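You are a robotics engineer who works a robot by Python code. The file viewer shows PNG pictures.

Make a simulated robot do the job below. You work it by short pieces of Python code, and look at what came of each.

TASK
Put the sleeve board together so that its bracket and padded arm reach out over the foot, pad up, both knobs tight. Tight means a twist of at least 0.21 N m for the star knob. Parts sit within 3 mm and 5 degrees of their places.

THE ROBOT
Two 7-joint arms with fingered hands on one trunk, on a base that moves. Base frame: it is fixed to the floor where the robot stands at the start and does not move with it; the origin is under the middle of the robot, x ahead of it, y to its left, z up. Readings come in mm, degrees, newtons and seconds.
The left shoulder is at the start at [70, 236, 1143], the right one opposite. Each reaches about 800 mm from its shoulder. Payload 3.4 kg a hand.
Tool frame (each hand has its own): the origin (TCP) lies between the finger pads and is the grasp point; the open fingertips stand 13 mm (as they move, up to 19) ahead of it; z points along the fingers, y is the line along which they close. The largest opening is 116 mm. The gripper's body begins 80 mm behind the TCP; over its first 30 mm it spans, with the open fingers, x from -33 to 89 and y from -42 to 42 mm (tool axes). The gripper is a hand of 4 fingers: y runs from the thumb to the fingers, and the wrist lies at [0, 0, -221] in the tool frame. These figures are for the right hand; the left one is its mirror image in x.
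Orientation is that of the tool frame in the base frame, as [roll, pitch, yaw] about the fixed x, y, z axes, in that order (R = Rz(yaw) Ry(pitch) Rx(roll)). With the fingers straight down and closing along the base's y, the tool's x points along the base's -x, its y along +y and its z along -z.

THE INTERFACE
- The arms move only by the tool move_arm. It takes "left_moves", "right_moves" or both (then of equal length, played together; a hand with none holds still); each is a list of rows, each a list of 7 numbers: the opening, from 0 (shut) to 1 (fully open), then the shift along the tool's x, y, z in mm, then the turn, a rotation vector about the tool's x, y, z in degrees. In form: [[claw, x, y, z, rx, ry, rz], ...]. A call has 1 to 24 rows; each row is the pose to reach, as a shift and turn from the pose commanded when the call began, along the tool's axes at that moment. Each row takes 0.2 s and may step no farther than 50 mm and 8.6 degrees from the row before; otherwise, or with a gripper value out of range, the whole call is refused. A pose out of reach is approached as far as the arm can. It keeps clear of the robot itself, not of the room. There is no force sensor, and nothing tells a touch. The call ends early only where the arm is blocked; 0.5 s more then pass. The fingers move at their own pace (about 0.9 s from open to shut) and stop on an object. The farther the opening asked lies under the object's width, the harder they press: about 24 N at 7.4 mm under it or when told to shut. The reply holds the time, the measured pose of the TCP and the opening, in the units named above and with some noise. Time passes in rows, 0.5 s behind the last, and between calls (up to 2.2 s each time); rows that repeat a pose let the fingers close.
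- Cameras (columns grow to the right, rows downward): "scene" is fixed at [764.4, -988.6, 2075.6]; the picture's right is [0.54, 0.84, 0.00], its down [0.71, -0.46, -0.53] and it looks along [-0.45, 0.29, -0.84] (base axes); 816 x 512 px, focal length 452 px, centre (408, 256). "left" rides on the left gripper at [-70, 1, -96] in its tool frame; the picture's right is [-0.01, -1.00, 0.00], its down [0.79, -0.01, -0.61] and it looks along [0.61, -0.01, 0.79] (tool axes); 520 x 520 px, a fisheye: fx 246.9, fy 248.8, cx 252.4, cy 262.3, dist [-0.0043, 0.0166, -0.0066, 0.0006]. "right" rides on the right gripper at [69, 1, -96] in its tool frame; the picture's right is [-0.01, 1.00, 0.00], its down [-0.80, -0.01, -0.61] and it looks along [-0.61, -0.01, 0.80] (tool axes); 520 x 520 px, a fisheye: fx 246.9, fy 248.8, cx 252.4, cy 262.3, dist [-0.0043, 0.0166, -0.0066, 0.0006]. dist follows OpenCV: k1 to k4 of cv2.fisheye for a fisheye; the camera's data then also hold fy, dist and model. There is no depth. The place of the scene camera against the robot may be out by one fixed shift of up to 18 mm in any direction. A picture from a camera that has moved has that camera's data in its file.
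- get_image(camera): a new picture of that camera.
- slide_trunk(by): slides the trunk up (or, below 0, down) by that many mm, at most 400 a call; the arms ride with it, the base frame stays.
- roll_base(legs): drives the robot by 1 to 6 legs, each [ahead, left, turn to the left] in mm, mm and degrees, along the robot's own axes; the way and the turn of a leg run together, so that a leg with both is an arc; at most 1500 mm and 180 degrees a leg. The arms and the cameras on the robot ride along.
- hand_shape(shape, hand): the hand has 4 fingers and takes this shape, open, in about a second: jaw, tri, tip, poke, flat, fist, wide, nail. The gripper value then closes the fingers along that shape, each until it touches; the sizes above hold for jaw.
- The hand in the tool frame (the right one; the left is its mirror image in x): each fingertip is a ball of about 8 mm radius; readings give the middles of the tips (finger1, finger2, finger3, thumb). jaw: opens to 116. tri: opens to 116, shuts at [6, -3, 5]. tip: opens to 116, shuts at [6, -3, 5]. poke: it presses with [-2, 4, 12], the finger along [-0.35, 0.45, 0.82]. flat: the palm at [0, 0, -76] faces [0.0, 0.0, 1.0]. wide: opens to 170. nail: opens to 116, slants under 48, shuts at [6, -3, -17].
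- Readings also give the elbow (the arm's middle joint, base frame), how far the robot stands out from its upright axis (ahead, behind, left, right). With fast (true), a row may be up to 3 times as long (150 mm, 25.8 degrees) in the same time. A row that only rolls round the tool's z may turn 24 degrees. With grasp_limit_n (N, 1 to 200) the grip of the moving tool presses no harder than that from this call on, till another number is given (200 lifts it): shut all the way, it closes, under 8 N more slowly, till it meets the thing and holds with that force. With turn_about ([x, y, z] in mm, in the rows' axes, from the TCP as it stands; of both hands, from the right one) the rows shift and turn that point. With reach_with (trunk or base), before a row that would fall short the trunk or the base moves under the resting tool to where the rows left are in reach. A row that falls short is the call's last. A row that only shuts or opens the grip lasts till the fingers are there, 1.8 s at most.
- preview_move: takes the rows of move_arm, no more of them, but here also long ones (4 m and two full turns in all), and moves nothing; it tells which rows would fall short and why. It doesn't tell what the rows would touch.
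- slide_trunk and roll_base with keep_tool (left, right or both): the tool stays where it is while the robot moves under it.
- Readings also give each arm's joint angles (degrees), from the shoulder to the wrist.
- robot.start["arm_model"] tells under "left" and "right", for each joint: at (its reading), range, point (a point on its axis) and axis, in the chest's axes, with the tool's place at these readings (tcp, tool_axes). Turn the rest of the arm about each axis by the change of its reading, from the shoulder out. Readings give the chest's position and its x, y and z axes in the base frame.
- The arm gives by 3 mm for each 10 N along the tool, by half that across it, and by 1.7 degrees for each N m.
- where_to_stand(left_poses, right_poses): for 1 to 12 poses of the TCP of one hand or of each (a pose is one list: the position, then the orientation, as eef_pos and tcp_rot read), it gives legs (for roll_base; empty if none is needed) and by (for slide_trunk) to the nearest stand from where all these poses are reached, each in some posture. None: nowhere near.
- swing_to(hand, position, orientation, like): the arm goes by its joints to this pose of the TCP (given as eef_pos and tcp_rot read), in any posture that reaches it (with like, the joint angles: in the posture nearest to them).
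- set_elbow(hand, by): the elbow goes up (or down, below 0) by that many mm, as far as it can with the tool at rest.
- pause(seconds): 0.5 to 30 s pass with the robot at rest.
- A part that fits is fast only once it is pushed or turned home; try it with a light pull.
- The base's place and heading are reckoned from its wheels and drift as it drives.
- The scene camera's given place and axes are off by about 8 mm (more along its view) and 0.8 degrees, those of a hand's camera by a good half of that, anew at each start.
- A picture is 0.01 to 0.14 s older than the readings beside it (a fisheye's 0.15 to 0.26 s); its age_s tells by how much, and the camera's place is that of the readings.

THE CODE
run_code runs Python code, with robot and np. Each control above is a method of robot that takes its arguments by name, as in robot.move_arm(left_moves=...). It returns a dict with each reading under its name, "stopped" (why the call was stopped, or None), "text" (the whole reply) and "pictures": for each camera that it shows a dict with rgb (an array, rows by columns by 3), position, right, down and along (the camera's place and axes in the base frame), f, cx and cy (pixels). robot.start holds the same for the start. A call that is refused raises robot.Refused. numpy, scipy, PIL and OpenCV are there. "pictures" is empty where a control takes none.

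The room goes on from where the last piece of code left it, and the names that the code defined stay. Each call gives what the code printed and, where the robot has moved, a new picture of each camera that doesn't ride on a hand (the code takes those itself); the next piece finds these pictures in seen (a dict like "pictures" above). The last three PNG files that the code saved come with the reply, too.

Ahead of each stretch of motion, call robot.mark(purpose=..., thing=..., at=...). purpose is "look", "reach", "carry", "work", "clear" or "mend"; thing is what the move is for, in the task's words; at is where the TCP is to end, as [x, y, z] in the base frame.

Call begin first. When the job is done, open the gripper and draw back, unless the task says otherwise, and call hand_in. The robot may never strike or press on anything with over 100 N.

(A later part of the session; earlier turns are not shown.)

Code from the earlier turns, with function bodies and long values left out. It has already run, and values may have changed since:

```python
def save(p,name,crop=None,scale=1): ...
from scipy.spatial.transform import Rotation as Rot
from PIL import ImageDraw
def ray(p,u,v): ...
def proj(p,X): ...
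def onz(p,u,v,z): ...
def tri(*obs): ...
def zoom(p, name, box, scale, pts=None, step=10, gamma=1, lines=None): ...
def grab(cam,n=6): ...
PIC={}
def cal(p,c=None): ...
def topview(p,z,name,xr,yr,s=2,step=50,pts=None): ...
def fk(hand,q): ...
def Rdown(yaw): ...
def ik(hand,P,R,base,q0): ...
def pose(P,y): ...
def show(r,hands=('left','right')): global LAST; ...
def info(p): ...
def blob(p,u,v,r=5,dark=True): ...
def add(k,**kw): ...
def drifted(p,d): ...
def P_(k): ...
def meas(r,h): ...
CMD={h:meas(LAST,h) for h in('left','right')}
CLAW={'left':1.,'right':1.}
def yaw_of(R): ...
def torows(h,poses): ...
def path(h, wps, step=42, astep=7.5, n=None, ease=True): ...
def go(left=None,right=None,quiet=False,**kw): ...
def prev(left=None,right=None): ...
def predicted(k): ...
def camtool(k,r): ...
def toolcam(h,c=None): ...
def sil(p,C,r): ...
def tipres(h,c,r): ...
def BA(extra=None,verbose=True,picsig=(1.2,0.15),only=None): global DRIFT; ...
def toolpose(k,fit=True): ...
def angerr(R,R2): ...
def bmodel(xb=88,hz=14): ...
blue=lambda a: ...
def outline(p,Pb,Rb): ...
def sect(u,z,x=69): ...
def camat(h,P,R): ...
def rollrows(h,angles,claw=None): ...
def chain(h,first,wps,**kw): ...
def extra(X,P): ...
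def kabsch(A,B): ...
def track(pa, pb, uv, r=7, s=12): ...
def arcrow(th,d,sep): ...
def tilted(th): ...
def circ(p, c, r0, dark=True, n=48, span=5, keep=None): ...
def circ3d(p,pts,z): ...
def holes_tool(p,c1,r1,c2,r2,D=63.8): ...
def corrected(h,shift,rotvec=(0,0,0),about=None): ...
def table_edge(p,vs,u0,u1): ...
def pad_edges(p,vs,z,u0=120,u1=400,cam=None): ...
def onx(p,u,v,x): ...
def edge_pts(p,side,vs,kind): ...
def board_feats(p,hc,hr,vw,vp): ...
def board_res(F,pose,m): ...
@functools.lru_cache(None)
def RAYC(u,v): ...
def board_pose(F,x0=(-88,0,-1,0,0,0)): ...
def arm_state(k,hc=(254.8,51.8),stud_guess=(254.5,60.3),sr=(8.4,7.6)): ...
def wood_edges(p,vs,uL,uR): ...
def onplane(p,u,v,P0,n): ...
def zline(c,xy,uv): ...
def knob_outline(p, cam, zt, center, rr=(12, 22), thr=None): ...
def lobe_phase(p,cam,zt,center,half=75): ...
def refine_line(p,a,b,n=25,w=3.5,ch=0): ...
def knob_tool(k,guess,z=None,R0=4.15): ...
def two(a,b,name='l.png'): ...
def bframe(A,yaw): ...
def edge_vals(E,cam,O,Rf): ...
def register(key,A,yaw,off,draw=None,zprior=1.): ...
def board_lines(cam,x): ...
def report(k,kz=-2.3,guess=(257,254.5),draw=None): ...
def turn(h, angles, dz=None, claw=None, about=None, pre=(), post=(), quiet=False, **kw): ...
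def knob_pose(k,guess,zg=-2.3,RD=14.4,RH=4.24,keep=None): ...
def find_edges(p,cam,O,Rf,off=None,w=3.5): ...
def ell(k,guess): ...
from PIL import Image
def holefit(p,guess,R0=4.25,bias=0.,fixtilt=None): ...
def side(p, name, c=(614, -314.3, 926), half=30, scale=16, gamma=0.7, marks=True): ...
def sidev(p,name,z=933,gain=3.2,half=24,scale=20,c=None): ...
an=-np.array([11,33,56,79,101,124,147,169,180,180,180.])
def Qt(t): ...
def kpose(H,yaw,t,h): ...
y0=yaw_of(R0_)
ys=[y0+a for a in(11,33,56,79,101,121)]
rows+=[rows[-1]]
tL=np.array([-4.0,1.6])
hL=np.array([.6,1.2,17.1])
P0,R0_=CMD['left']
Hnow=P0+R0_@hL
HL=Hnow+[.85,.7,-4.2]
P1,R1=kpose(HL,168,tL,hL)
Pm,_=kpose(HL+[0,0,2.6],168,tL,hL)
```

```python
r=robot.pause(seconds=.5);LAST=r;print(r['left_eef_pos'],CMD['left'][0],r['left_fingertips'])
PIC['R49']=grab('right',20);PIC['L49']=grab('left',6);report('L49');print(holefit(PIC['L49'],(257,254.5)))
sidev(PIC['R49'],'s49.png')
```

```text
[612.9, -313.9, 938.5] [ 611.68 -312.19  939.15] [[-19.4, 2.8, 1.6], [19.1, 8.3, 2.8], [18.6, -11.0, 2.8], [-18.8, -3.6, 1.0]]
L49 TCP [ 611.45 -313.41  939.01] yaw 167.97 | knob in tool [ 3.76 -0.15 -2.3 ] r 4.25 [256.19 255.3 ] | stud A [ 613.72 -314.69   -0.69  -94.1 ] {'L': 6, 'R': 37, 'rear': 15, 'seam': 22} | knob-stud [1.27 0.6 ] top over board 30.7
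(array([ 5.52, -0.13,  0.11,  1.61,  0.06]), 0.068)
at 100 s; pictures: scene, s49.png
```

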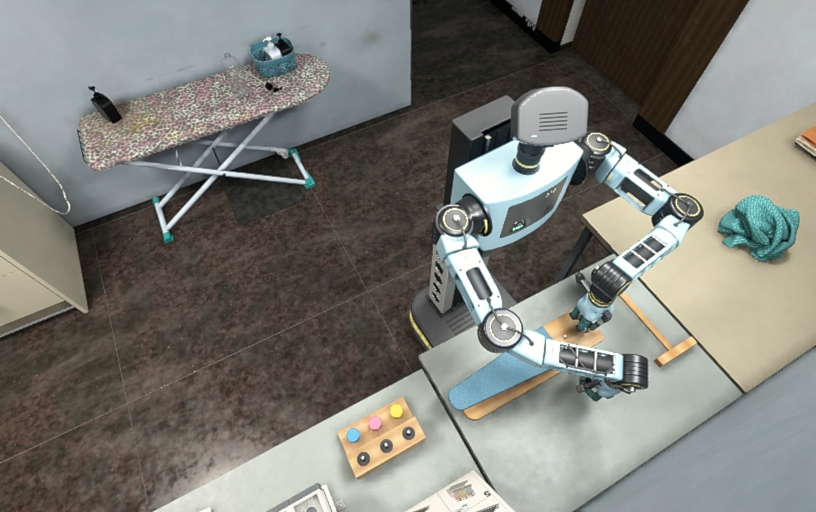

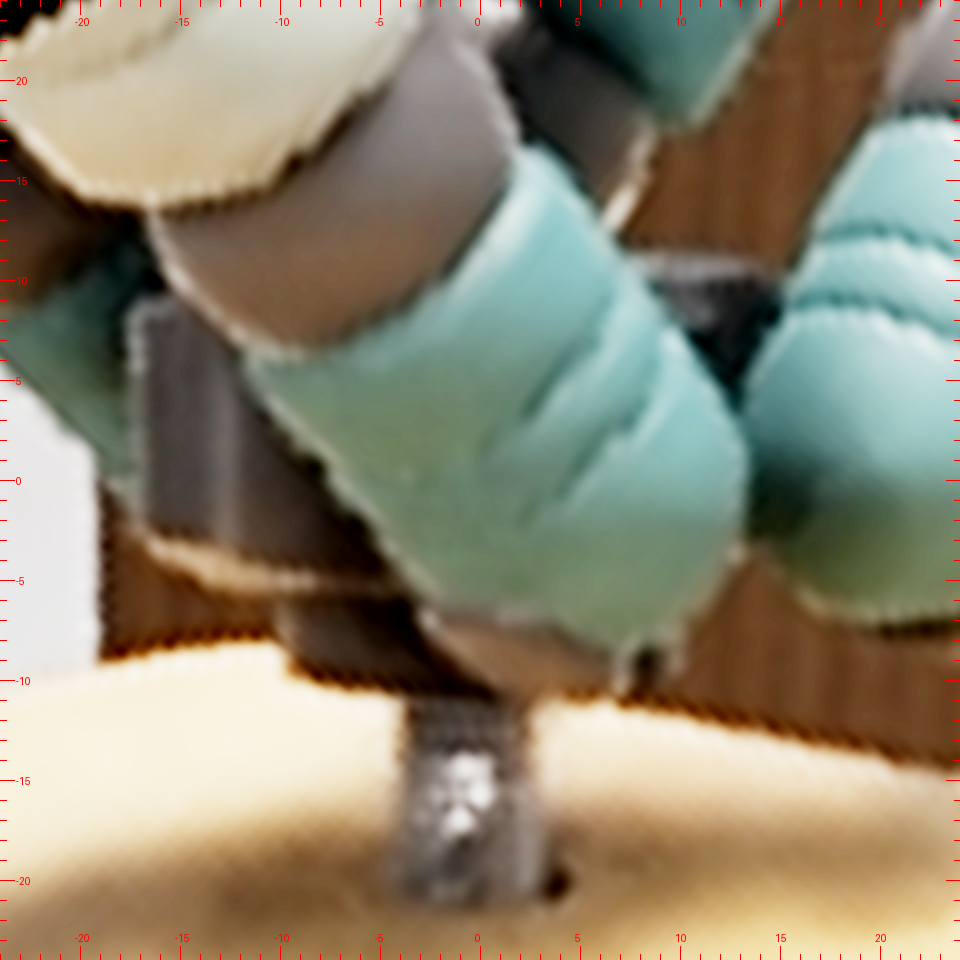

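```python
HL=HL+[-.2,-.1,0]
rows=[kpose(HL+[0,0,-1.2],168,tL,hL)+(0.,),kpose(HL+[0,0,-2.3],168,tL,hL)+(0.,)]
for a in np.linspace(0,132,18)[1:]:
    rows.append(kpose(HL+[0,0,-2.3-a*1.25/360],168-a,tL,hL)+(0.,))
rows+=[rows[-1]]
robot.mark(purpose="work",thing="rear star knob (start it on the thread)",at=rows[-1][0].tolist())
r=go(left=rows);print(r['left_fingertips'])
PIC['R50']=grab('right',20);PIC['L50']=grab('left',6);report('L50');print(holefit(PIC['L50'],(257,254.5)))
sidev(PIC['R50'],'s50.png')
```

```text
t 104.9 stopped: None base [204.6, -312.1, 0.2] chest [211.2, -311.0, 1164.3]
  left [617.1, -313.2, 936.2] [-178.5, -4.1, -143.8] open 5.8 q [84.3, 20.1, -85.4, 100.7, -91.9, 90.5, 26.5]
   err left [ 2.1 -0.3 -0.2] [0.02 0.14 0.25]
[[-19.4, 2.8, 1.6], [18.3, 9.2, 3.3], [18.6, -11.0, 2.8], [-19.5, -4.5, 2.4]]
L50 TCP [ 615.7  -314.18  936.  ] yaw 36.36 | knob in tool [ 3.67 -0.11 -2.3 ] r 4.20 [256.19 255.22] | stud A [ 612.65 -316.42   -0.7   -93.66] {'L': 31, 'R': 7, 'rear': 17, 'seam': 5} | knob-stud [0.26 0.13] top over board 27.7
(array([ 5.61, -0.13,  0.37,  0.31,  1.78]), 0.083)
at 105 s; pictures: scene, s50.png
```

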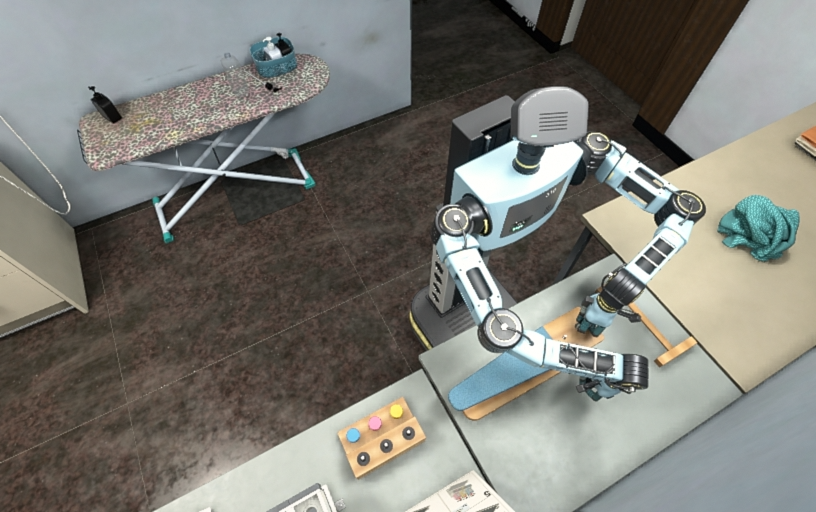

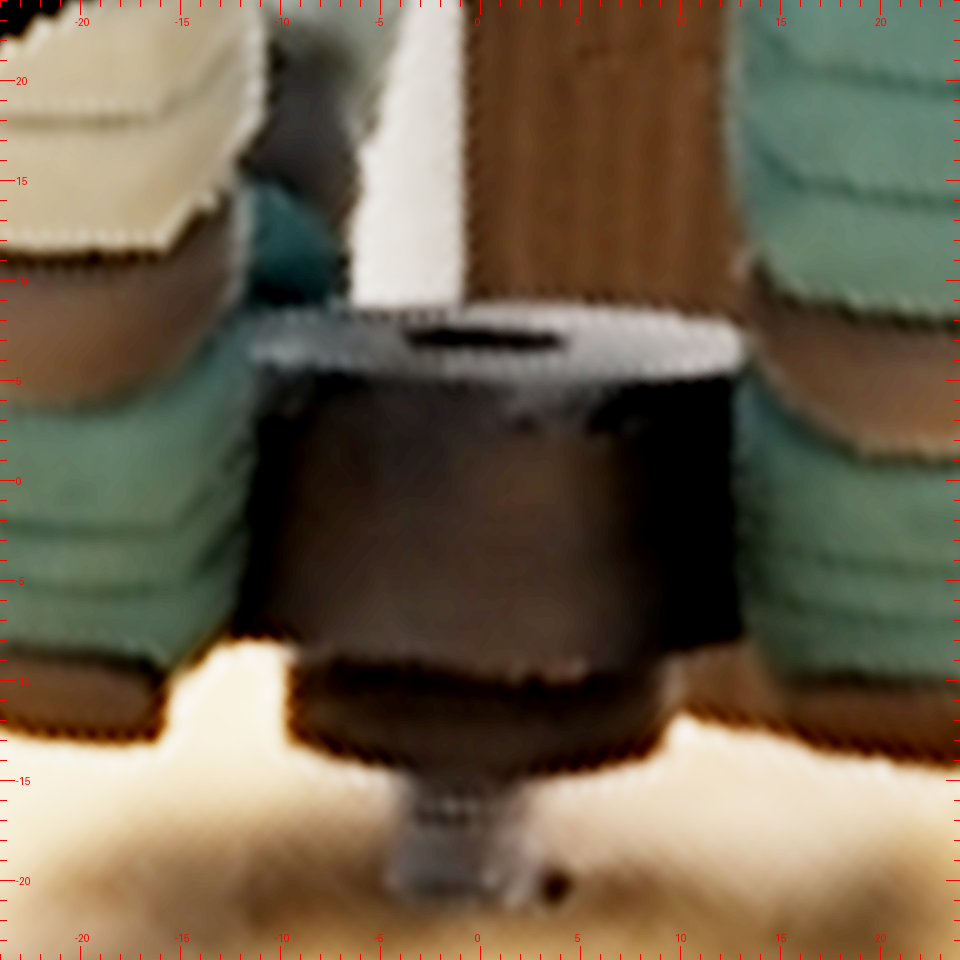

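```python
z0=HL[2]-2.3-132*1.25/360;print(z0)
HL=np.array([HL[0]-.4,HL[1]-.2,z0])
rows=[kpose(HL+[0,0,-dz],36-a,tL,hL)+(0.,) for dz,a in((1,0),(2,4),(2.6,12),(2.7,20),(2.7,24),(2.7,24),(2.7,24))]
robot.mark(purpose="work",thing="rear star knob (start it on the thread)",at=rows[-1][0].tolist())
r=go(left=rows);print(r['left_fingertips'])
PIC['R51']=grab('right',20);PIC['L51']=grab('left',6);report('L51');print(holefit(PIC['L51'],(257,254.5)))
sidev(PIC['R51'],'s51.png')
```

```text
919.3479279299715
t 106.4 stopped: None base [204.6, -312.1, 0.2] chest [211.0, -311.1, 1164.3]
  left [615.4, -315.3, 933.5] [-178.3, -4.0, -168.0] open 6.1 q [84.4, 18.8, -85.8, 98.7, -90.9, 91.4, 1.8]
   err left [ 0.8 -1.4 -0.2] [-0.1  -0.02  0.06]
[[-19.4, 2.8, 1.6], [18.3, 9.2, 3.3], [18.6, -11.0, 2.8], [-19.5, -4.5, 2.4]]
L51 TCP [ 615.95 -315.2   933.75] yaw 12.16 | knob in tool [ 3.55  0.01 -2.3 ] r 4.19 [256.07 255.1 ] | stud A [ 612.37 -315.61   -0.02  -94.86] {'L': 37, 'rear': 13, 'seam': 13} | knob-stud [ 0.26 -0.22] top over board 24.7
(array([ 5.14,  0.03, -0.15,  0.32,  0.61]), 0.082)
at 106 s; pictures: scene, s51.png
```

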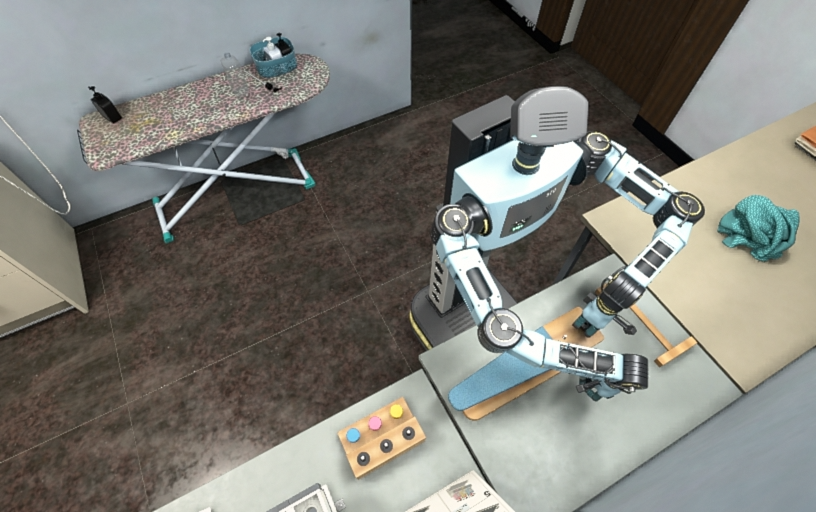

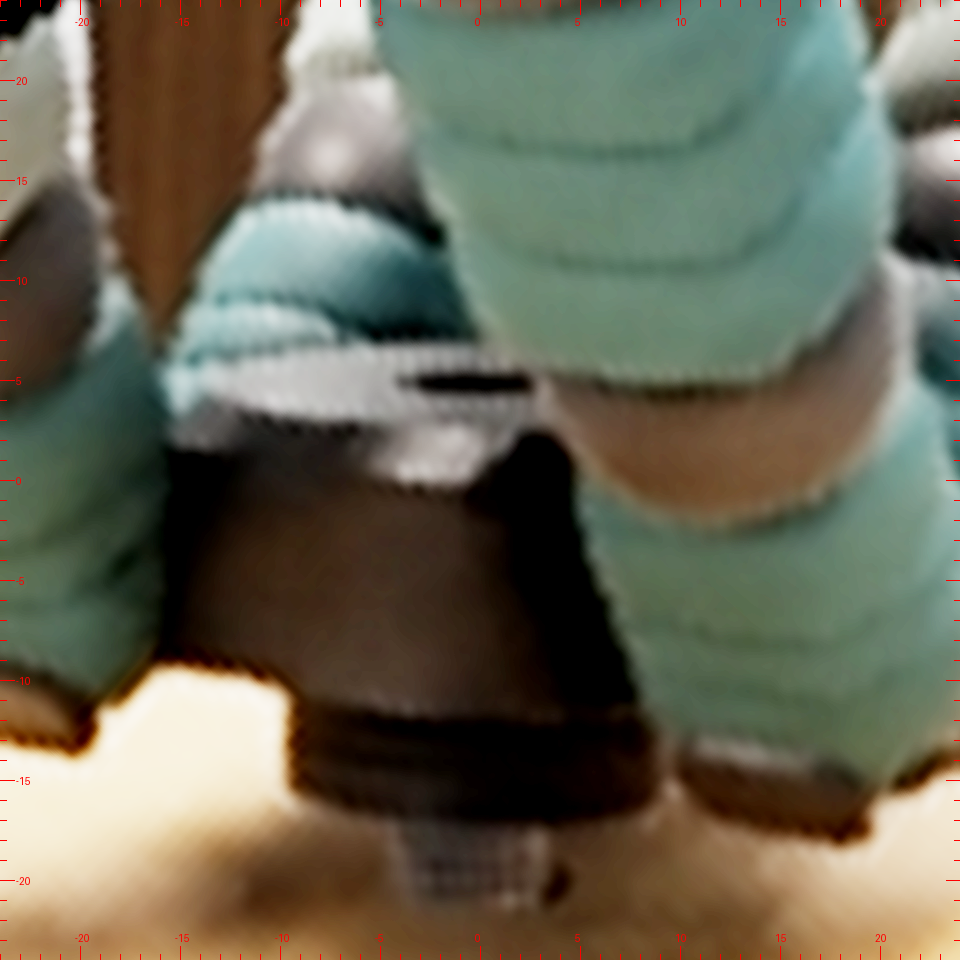

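```python
HL=HL+[0,0,-2.7]
rows=[kpose(HL+[0,0,-min(1.7,.6*(i+1))-a*1.25/360],12-a,tL,hL)+(0.,) for i,a in enumerate(np.r_[np.linspace(4,152,19),156,156,156])]
robot.mark(purpose="work",thing="rear star knob (screw it down)",at=rows[-1][0].tolist())
r=go(left=rows);print(r['left_fingertips'])
PIC['R52']=grab('right',20);PIC['L52']=grab('left',6);report('L52');print(holefit(PIC['L52'],(257,254.5)))
sidev(PIC['R52'],'s52.png')
zoom(PIC['L52'],'l52z.png',(157,155,357,355),4,gamma=.7)
```

```text
t 110.9 stopped: None base [204.6, -312.1, 0.2] chest [209.8, -310.0, 1166.7]
  left [612.7, -314.7, 930.9] [-178.2, -4.1, 36.1] open 6.0 q [88.2, 15.4, -90.4, 100.8, -94.5, 93.1, -148.7]
   err left [ 1.9 -0.7 -0.5] [0.22 0.04 0.17]
[[-19.4, 2.8, 1.6], [18.3, 9.2, 3.3], [19.6, -10.3, 3.8], [-19.5, -4.5, 2.4]]
L52 TCP [ 611.53 -315.68  931.08] yaw -143.93 | knob in tool [ 3.69 -0.11 -2.3 ] r 4.19 [256.18 255.23] | stud A [ 613.4  -314.13   -0.83  -94.92] {'L': 10, 'R': 37, 'rear': 11, 'seam': 33} | knob-stud [0.96 0.54] top over board 22.9
(array([ 5.54, -0.09,  0.18, -0.11,  0.9 ]), 0.077)
at 111 s; pictures: scene, s52.png, l52z.png
```

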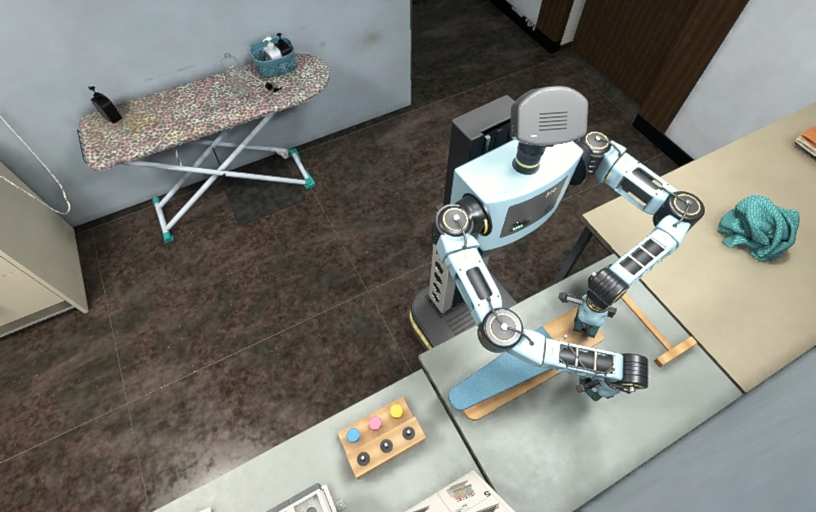

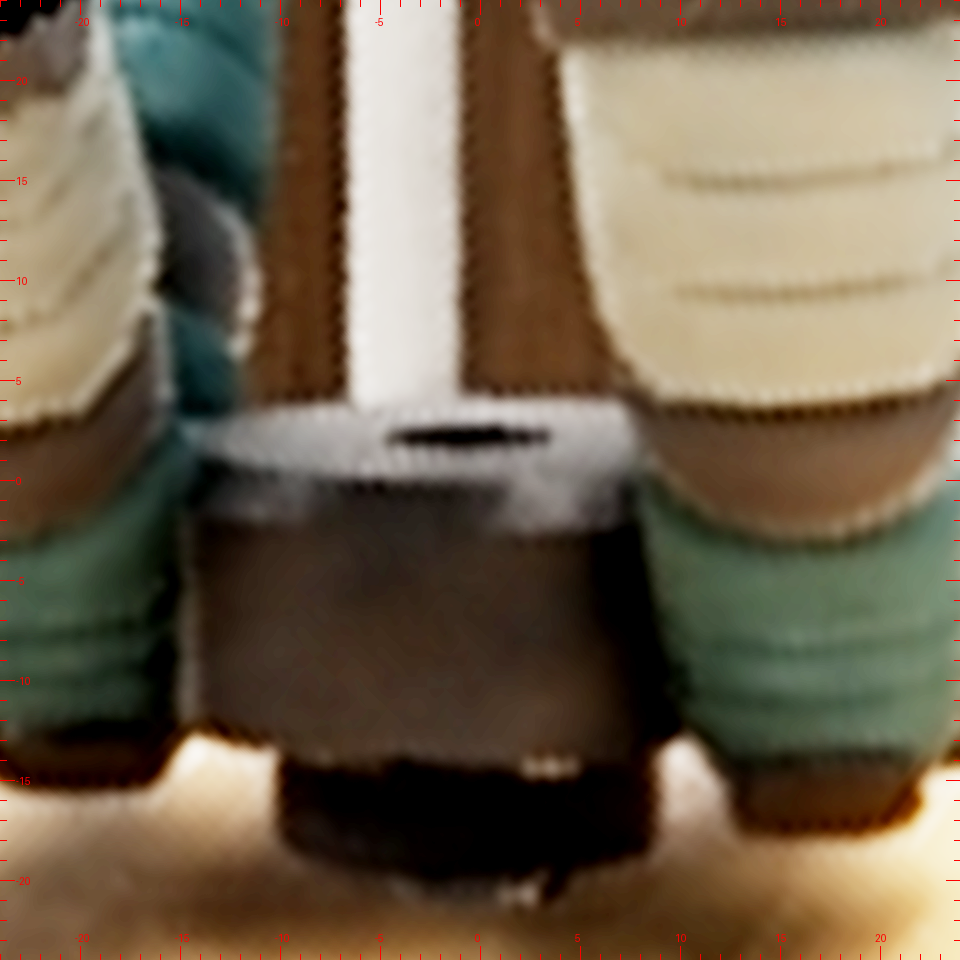

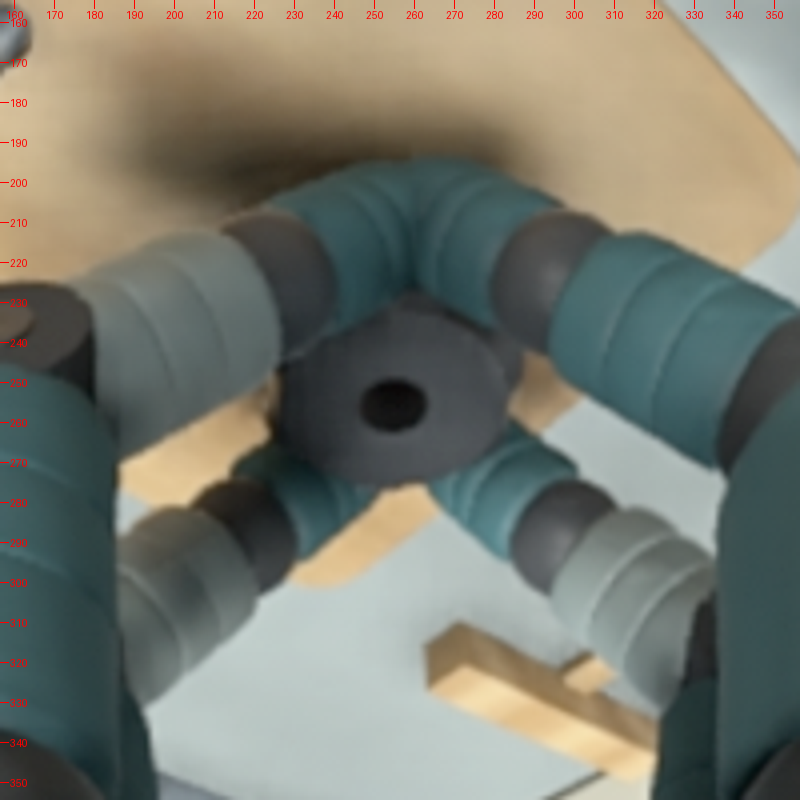

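```python
AX=np.array([612.5,-314.2])
P0,R0_=CMD['left'];print(P0)
Pa=np.r_[AX,932.5]
rows=[(P0+[0,0,.8],R0_,.26),(P0+[0,0,1.6],R0_,.26)]
rows+=[((P0+Pa)/2+[0,0,.8],Rdown(-144+3)@Qt(tL*.5).T,.26),(Pa,Rdown(-144+10),.26)]
for y in np.linspace(-134,136,13)[1:]: rows.append((Pa,Rdown(y),.26))
rows+=[(Pa+[0,0,-.7],Rdown(148),.26),(Pa+[0,0,-1.2],Rdown(148),.26),(Pa+[0,0,-1.2],Rdown(148),.26)]
robot.mark(purpose="reach",thing="rear star knob (new grip for the next stroke)",at=rows[-1][0].tolist())
r=go(left=rows);print(r['left_fingertips'])
PIC['R53']=grab('right',20);PIC['L53']=grab('left',8);print(holefit(PIC['L53'],(257,251)))
sidev(PIC['R53'],'s53.png')
zoom(PIC['L53'],'l53z.png',(157,155,357,355),4,gamma=.7)
```

```text
[ 610.81 -314.04  931.45]
t 115.5 stopped: None base [204.6, -312.1, 0.2] chest [210.9, -309.7, 1163.4]
  left [614.0, -316.6, 932.3] [-180.0, -0.1, -32.1] open 30.8 q [84.7, 17.6, -86.2, 101.1, -95.0, 93.1, 141.1]
   err left [ 1.5 -2.4  1. ] [-0.05 -0.08 -0.1 ]
[[-19.3, 22.9, 4.2], [18.7, 23.2, 4.9], [19.4, -22.3, 4.3], [-18.2, -22.8, 5.4]]
(array([ 2.69, -2.25,  0.22,  5.16, -0.42]), 0.068)
at 116 s; pictures: scene, s53.png, l53z.png
```

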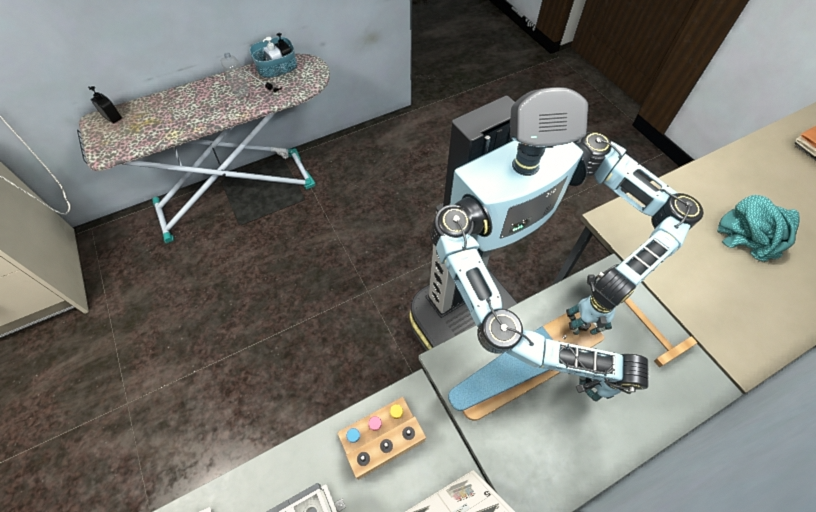

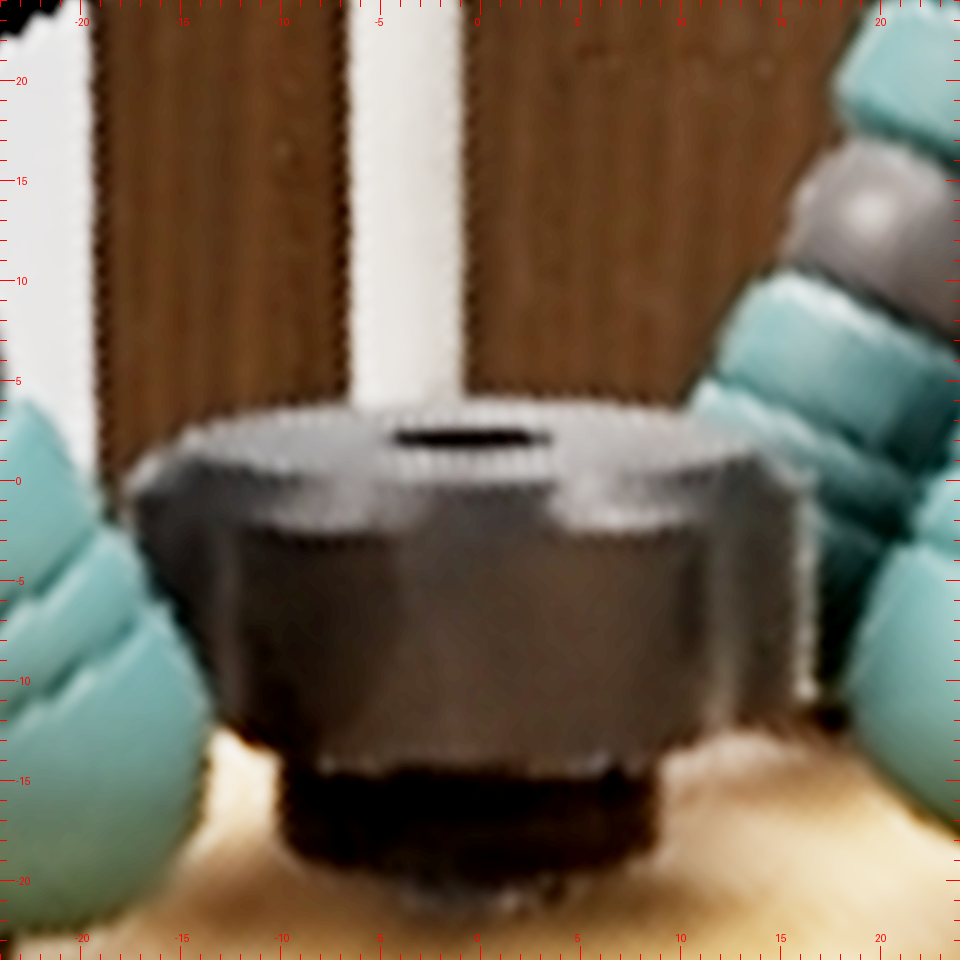

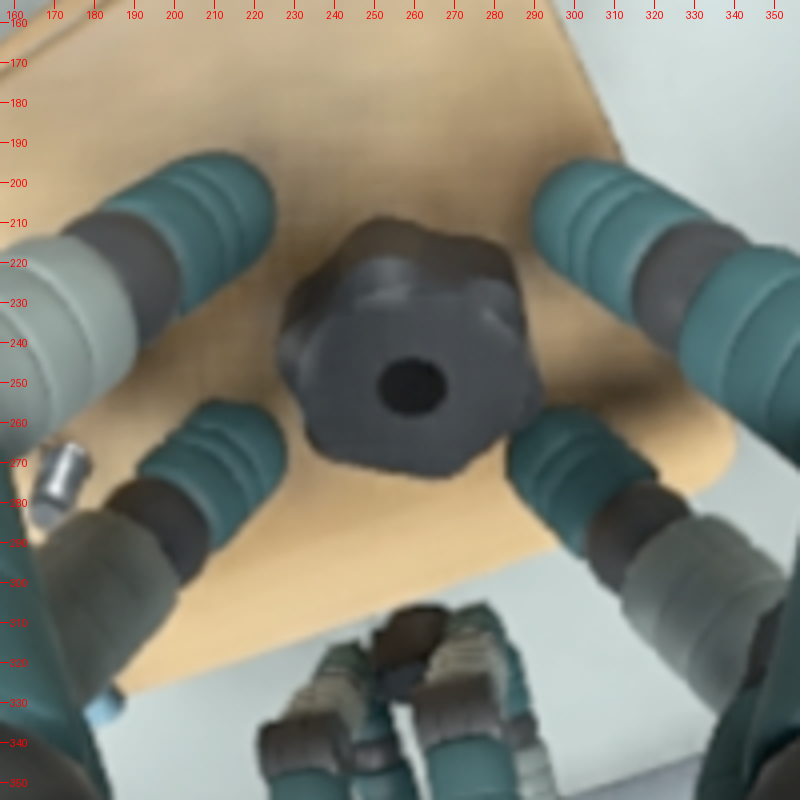

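```python
def knobstate(k,guess,ztop):
    p=PIC[k];P,R=toolpose(k,False);kt,rad,uv=knob_tool(k,guess,P[2]-ztop)
    kw=P+R@kt;ph=lobe_phase(p,cal(p),ztop-2.3,kw[:2]);print(k,'yaw %.1f'%yaw_of(R),'knob in tool',kt,'r %.2f'%rad,'world',kw,'lobes',np.round(ph,1),'rel %.1f'%((ph[0]-yaw_of(R)+30)%60-30));return kt,kw,ph
knobstate('L53',(260,251),933.3)
knobstate('L33',(257.5,245.3),798.2)
```

```text
L53 yaw 148.0 knob in tool [ 1.09 -2.27 -2.12] r 4.34 world [ 615.92 -316.18  933.3 ] lobes [38.2  1.1 14.9 21.5] rel 10.2
L33 yaw 99.8 knob in tool [-2.59 -1.11 -2.33] r 4.26 world [ 761.36 -328.02  798.2 ] lobes [39.9  0.9 14.6 17.1] rel 0.1
at 116 s; pictures: none, as the robot has not moved
```

```python
AX=np.array([612.9,-313.3]);Pa=np.r_[AX,931.3]
def stroke(h,Pa,y0,total,feed=1.25,step=20,close=True,hold=2):
    rows=[]
    if close: rows+=[(Pa,Rdown(y0),CLAW[h]*.7),(Pa,Rdown(y0),0.)]
    n=int(np.ceil(total/step))+1;w=np.ones(n);w[0]=w[-1]=.5
    for a in np.cumsum(w)/w.sum()*total: rows.append((Pa-[0,0,a*feed/360],Rdown(y0-a),0.))
    return rows+[rows[-1]]*hold
robot.mark(purpose="work",thing="rear star knob (screw it down)",at=Pa.tolist())
rows=stroke('left',Pa,158,300);rows[0]=(Pa,Rdown(156),.2)
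r=go(left=rows);print(r['left_fingertips'])
PIC['R54']=grab('right',20);PIC['L54']=grab('left',8);report('L54');print(holefit(PIC['L54'],(257,253)))
sidev(PIC['R54'],'s54.png')
zoom(PIC['L54'],'l54z.png',(157,155,357,355),4,gamma=.7)
```

```text
t 119.7 stopped: None base [204.6, -312.1, 0.2] chest [211.0, -309.9, 1163.4]
  left [614.0, -314.4, 928.6] [180.0, 0.1, 37.9] open 9.9 q [87.9, 18.0, -89.7, 101.1, -92.2, 90.0, -149.1]
   err left [ 1.1 -1.1 -1.7] [-0.06  0.08 -0.1 ]
[[-19.2, 11.5, 4.7], [19.2, 9.8, 4.2], [19.4, -11.5, 5.0], [-18.8, -9.8, 2.7]]
L54 TCP [ 612.8  -317.08  928.52] yaw -142.03 | knob in tool [ 2.24 -1.57 -2.3 ] r 4.33 [257.5  253.93] | stud A [ 611.79 -315.28   -1.59  -94.64] {'L': 15, 'R': 37, 'rear': 11, 'seam': 33} | knob-stud [1.81 0.82] top over board 20.8
(array([ 0.75, -1.49, -4.39, -0.77,  0.1 ]), 0.071)
at 120 s; pictures: scene, s54.png, l54z.png
```

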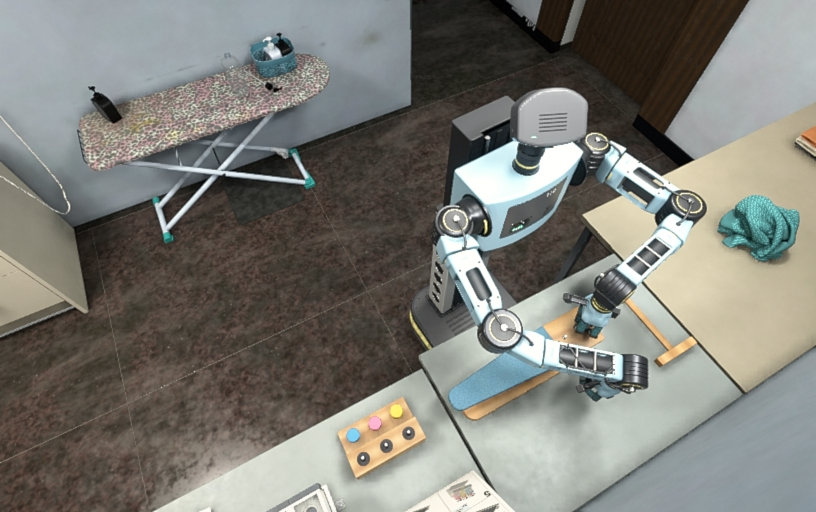

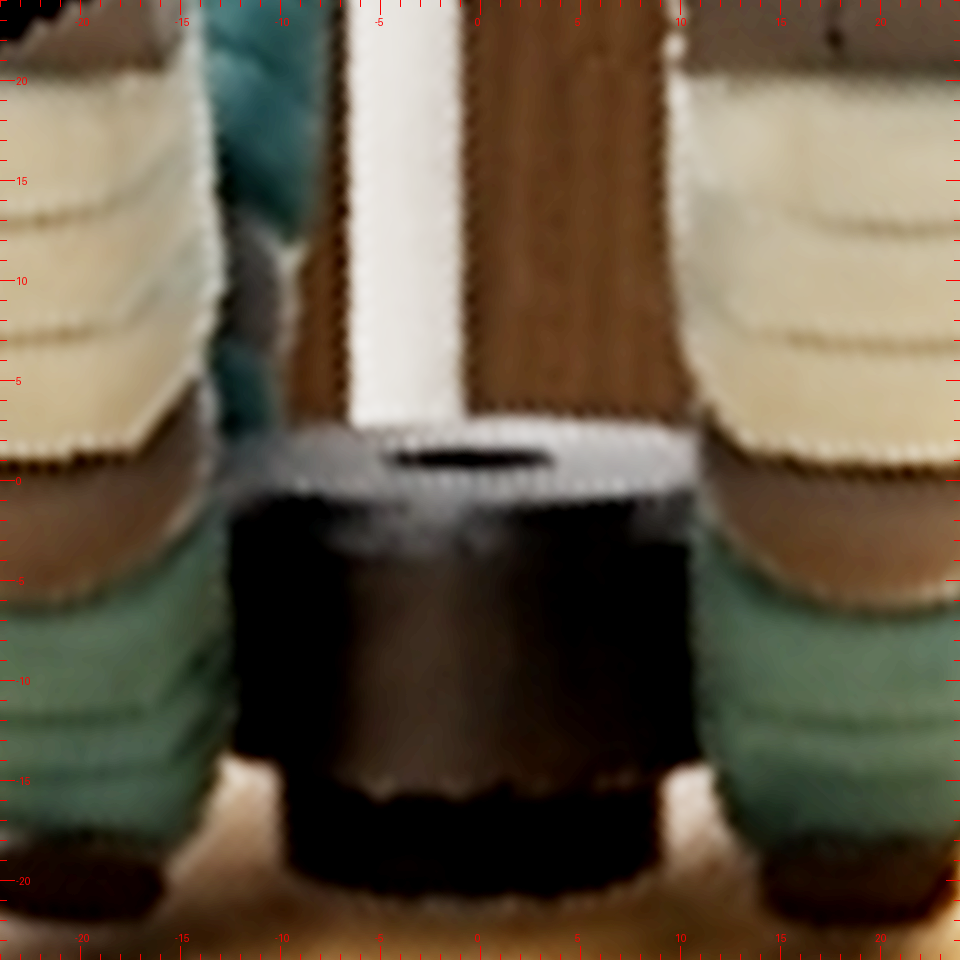

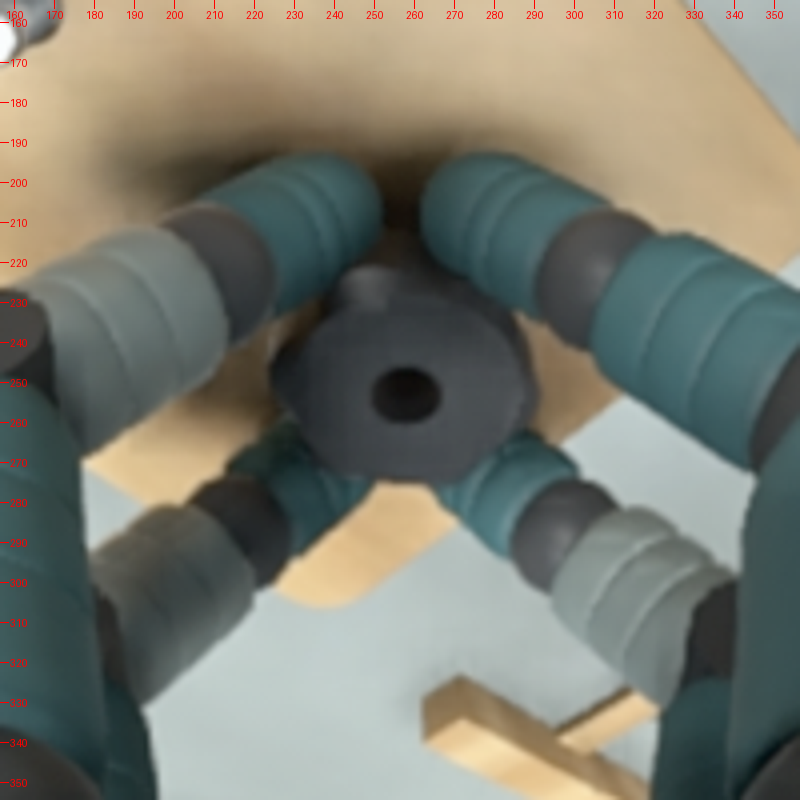

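```python
def windback(h,Pa,y1,claw=.26,step=22.5,lift=1.5):
    P0,R0_=CMD[h];y0=yaw_of(R0_);tot=(y1-y0)%360
    rows=[(P0+[0,0,lift],R0_,CLAW[h]),(P0+[0,0,lift],R0_,claw)] if False else [(P0,R0_,claw)]
    n=int(np.ceil(tot/step))+1;w=np.ones(n);w[0]=w[-1]=.5
    for i,a in enumerate(np.cumsum(w)/w.sum()*tot):
        f=min(1,(i+1)/2);rows.append((P0+(Pa-P0)*f,Rdown(y0+a),claw))
    return rows+[rows[-1]]*2
Pa=np.r_[613.0,-313.0,932.3]
P0,R0_=CMD['left']
rows=windback('left',Pa,168);rows[0]=(P0+[0,0,1.5],R0_,.26);rows.insert(1,(P0+[0,0,2],R0_,.26))
robot.mark(purpose="reach",thing="rear star knob (new grip for the next stroke)",at=Pa.tolist())
r=go(left=rows);print(r['left_fingertips'])
PIC['R55']=grab('right',20);PIC['L55']=grab('left',8);print(holefit(PIC['L55'],(258,249)))
knobstate('L55',(258,249),932.2)
sidev(PIC['R55'],'s55.png')
zoom(PIC['L55'],'l55z.png',(157,155,357,355),4,gamma=.7)
```

```text
t 123.7 stopped: None base [204.6, -312.1, 0.2] chest [209.6, -309.9, 1165.2]
  left [614.0, -314.6, 931.7] [-179.9, 0.0, -11.7] open 30.0 q [83.7, 17.9, -85.7, 101.2, -95.6, 93.6, 161.0]
   err left [ 1.  -1.6 -0.6] [ 0.1  -0.02  0.3 ]
[[-19.0, 23.9, 5.6], [18.9, 23.4, 5.5], [18.5, -23.6, 5.0], [-18.1, -23.0, 5.2]]
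(array([ 2.7 , -0.48,  0.76,  1.39, -6.26]), 0.147)
L55 yaw 168.2 knob in tool [ 1.53 -0.55 -0.67] r 4.35 world [ 615.03 -314.8   932.2 ] lobes [58.7  1.1 15.5 21.6] rel 10.5
at 124 s; pictures: scene, s55.png, l55z.png
```

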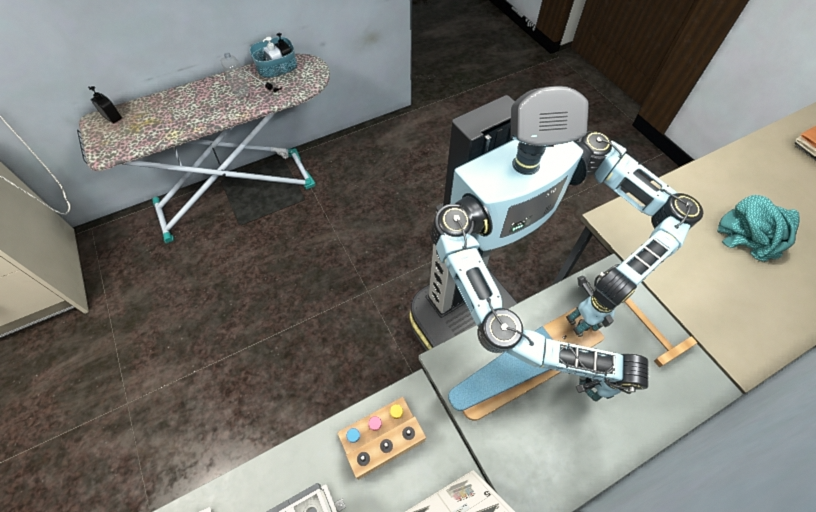

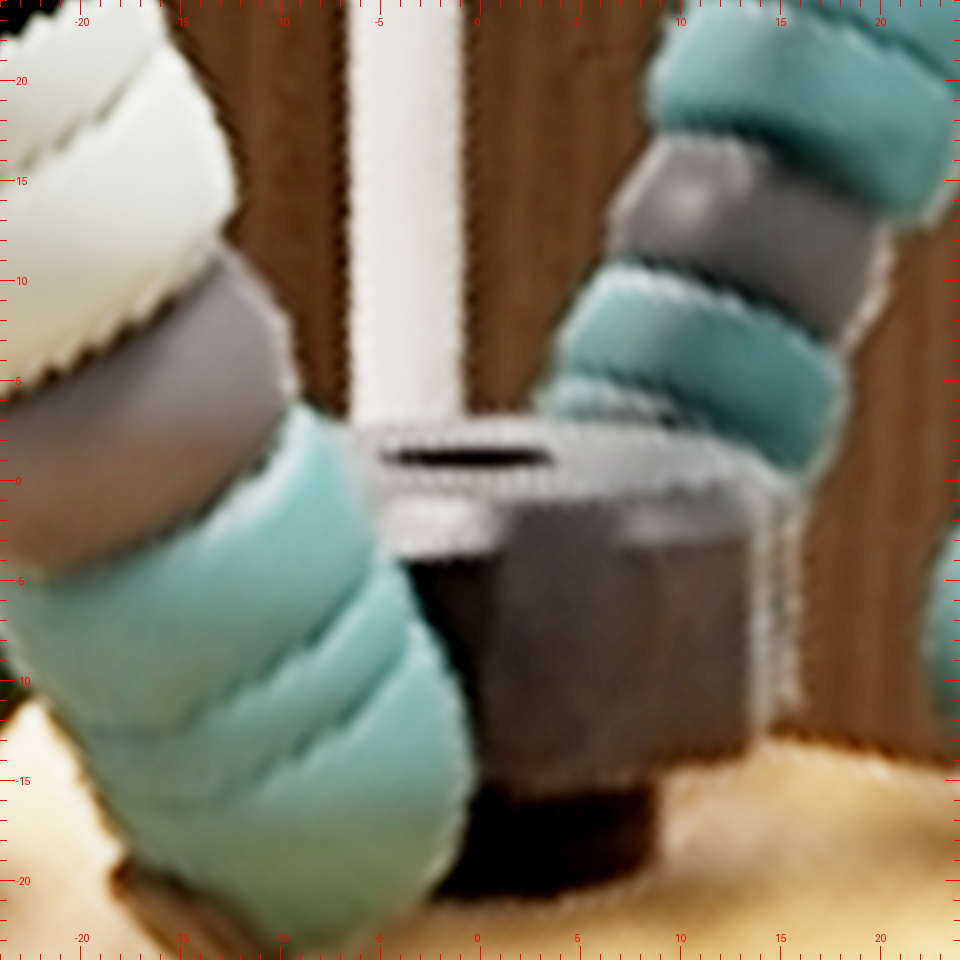

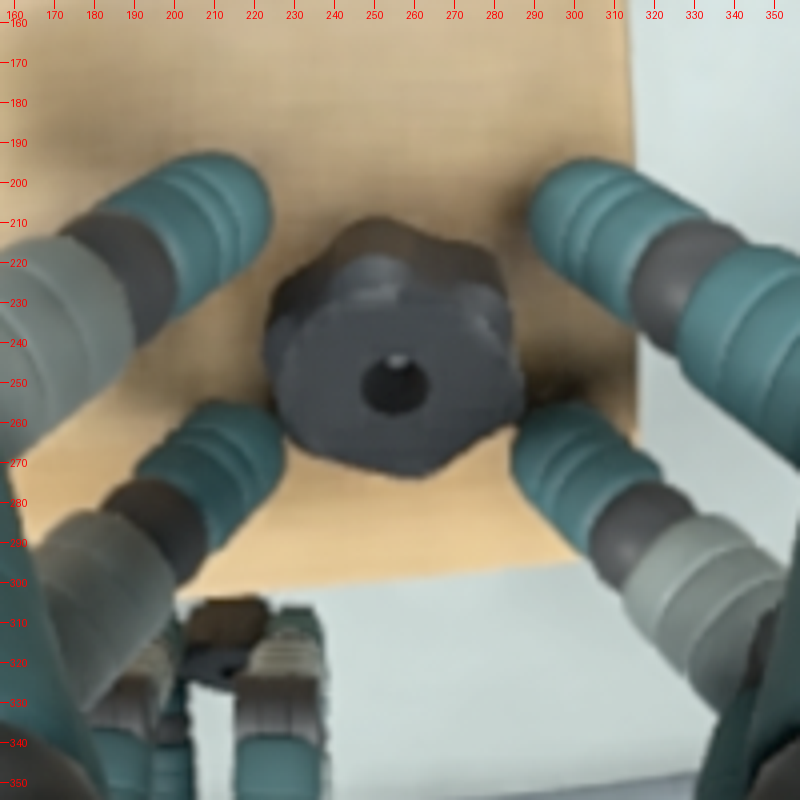

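```python
Pa=np.r_[613.0,-313.0,932.3]
rows=[(Pa,Rdown(172),.26),(Pa,Rdown(172),0.)]+stroke('left',Pa,172,194,close=False,hold=2)
robot.mark(purpose="work",thing="rear star knob (screw it down to its seat)",at=rows[-1][0].tolist())
r=go(left=rows,grasp_limit_n=16);print(r['left_fingertips'])
def look(n,h='left',sd=True):
    o='right' if h=='left' else 'left';k=h[0].upper()+str(n);ko=o[0].upper()+str(n)
    PIC[k]=grab(h,8);P,R=toolpose(k,False);print(k,'TCP',P,'yaw %.2f'%yaw_of(R),'cmd %.2f'%yaw_of(CMD[h][1]),'lag %.2f'%((yaw_of(R)-yaw_of(CMD[h][1])+180)%360-180))
    zoom(PIC[k],'own.png',(157,155,357,355),4,gamma=.7)
    if sd: PIC[ko]=grab(o,20);sidev(PIC[ko],'side.png',c=None if h=='left' else (610.4,-378,933))
look(56);report('L56')
```

```text
t 127.4 stopped: None base [204.6, -312.1, 0.2] chest [209.1, -310.4, 1165.3]
  left [612.8, -314.6, 930.3] [179.8, -0.1, 157.9] open 7.7 q [86.7, 17.9, -88.9, 101.1, -93.3, 90.9, -29.1]
   err left [-0.2 -1.6 -1.3] [ 0.22  0.02 -0.1 ]
[[-19.0, 10.4, 3.4], [19.5, 8.6, 3.0], [18.6, -8.8, 2.8], [-19.9, -6.6, 3.4]]
L56 TCP [ 613.65 -314.23  928.96] yaw -22.18 cmd -22.00 lag -0.18
L56 TCP [ 613.65 -314.23  928.96] yaw -22.18 | knob in tool [ 1.51 -0.7  -2.3 ] r 4.24 [256.72 253.26] | stud A [ 612.12 -314.49   -1.57  -95.01] {'L': 37, 'R': 4, 'rear': 7, 'seam': 33} | knob-stud [-0.14  0.17] top over board 21.2
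at 127 s; pictures: scene, own.png, side.png
```

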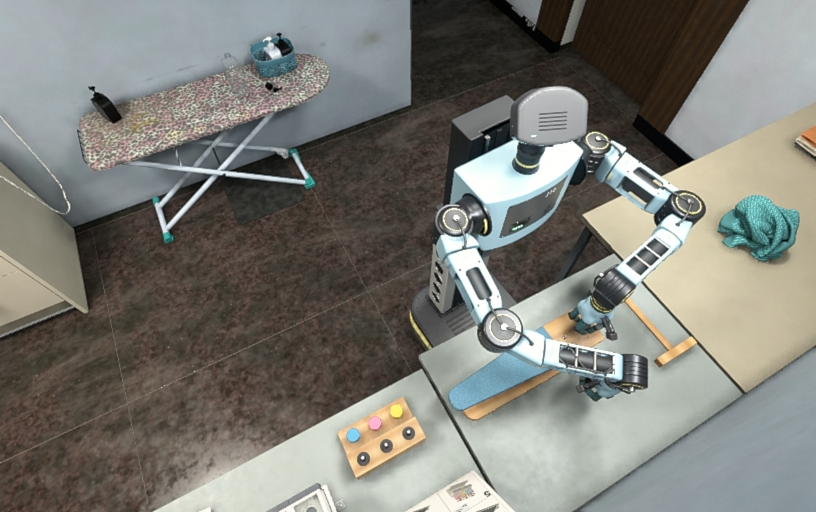

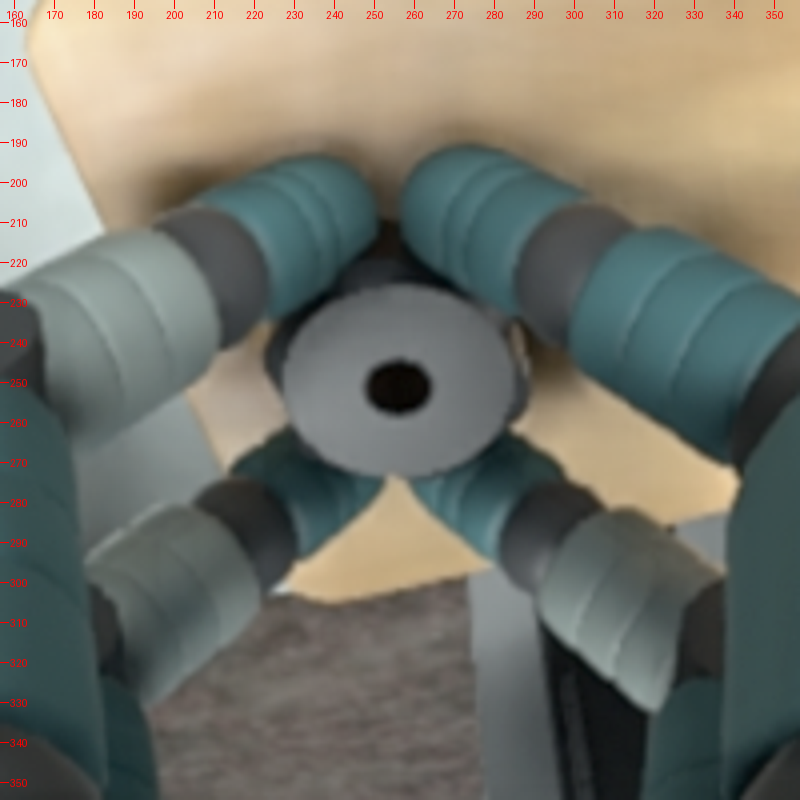

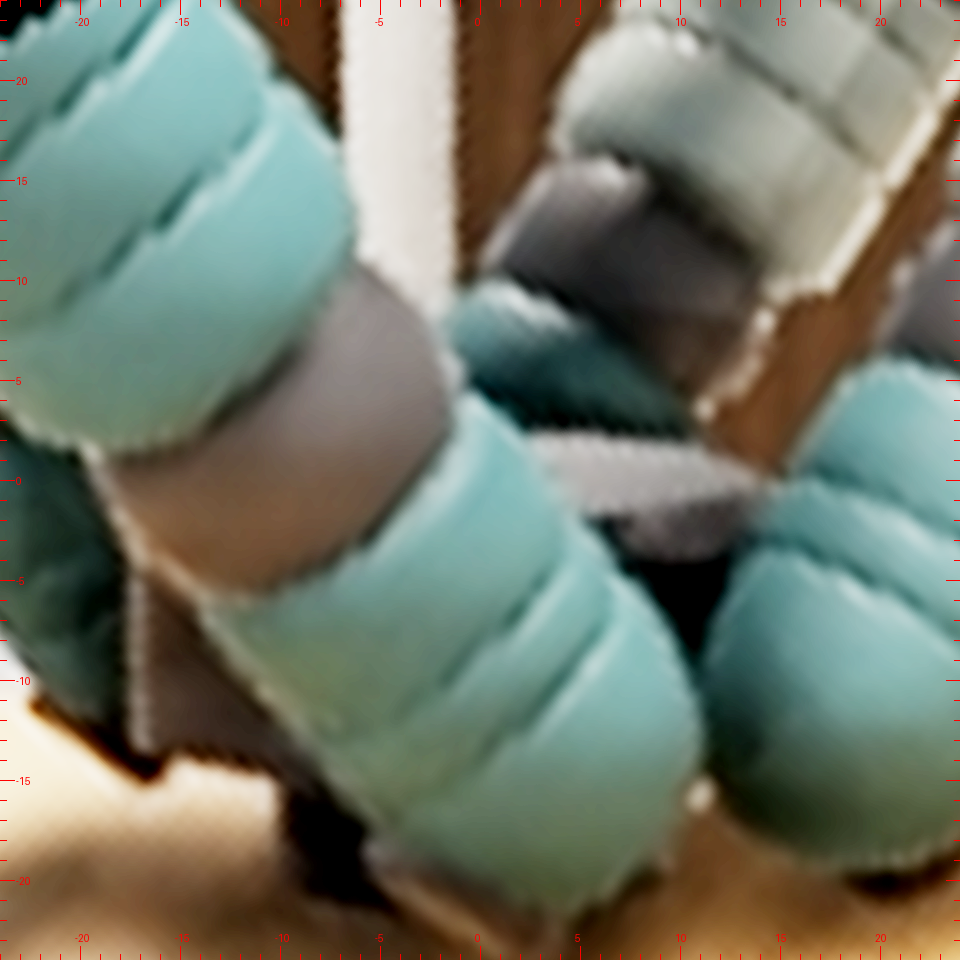

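```python
def more(h,deg,step=13,hold=2,feed=1.25,**kw):
    P,R=CMD[h];rows=stroke(h,P,yaw_of(R),deg,feed=feed,step=step,close=False,hold=hold)
    r=go(**{h:rows},**kw);print(r[h+'_fingertips']);return r
robot.mark(purpose="work",thing="rear star knob (screw it down to its seat)",at=CMD['left'][0].tolist())
r=more('left',65,step=16,feed=0)
look(57);report('L57')
```

```text
t 129.0 stopped: None base [204.6, -312.1, 0.2] chest [209.2, -310.1, 1165.2]
  left [613.8, -315.2, 930.0] [-179.8, 0.0, 93.1] open 7.6 q [87.3, 18.1, -89.5, 101.1, -92.6, 90.2, -94.2]
   err left [ 0.8 -2.2 -1.6] [-0.01  0.2   0.1 ]
[[-19.0, 10.4, 3.4], [19.5, 8.6, 3.0], [18.6, -8.8, 2.8], [-19.9, -6.6, 3.4]]
L57 TCP [ 613.34 -315.02  929.66] yaw -86.99 cmd -87.00 lag 0.01
L57 TCP [ 613.34 -315.02  929.66] yaw -86.99 | knob in tool [ 1.49 -0.82 -2.3 ] r 4.23 [256.84 253.22] | stud A [ 611.97 -314.53   -0.94  -95.37] {'L': 22, 'R': 25, 'rear': 5, 'seam': 33} | knob-stud [0.47 0.94] top over board 21.3
at 129 s; pictures: scene, own.png, side.png
```

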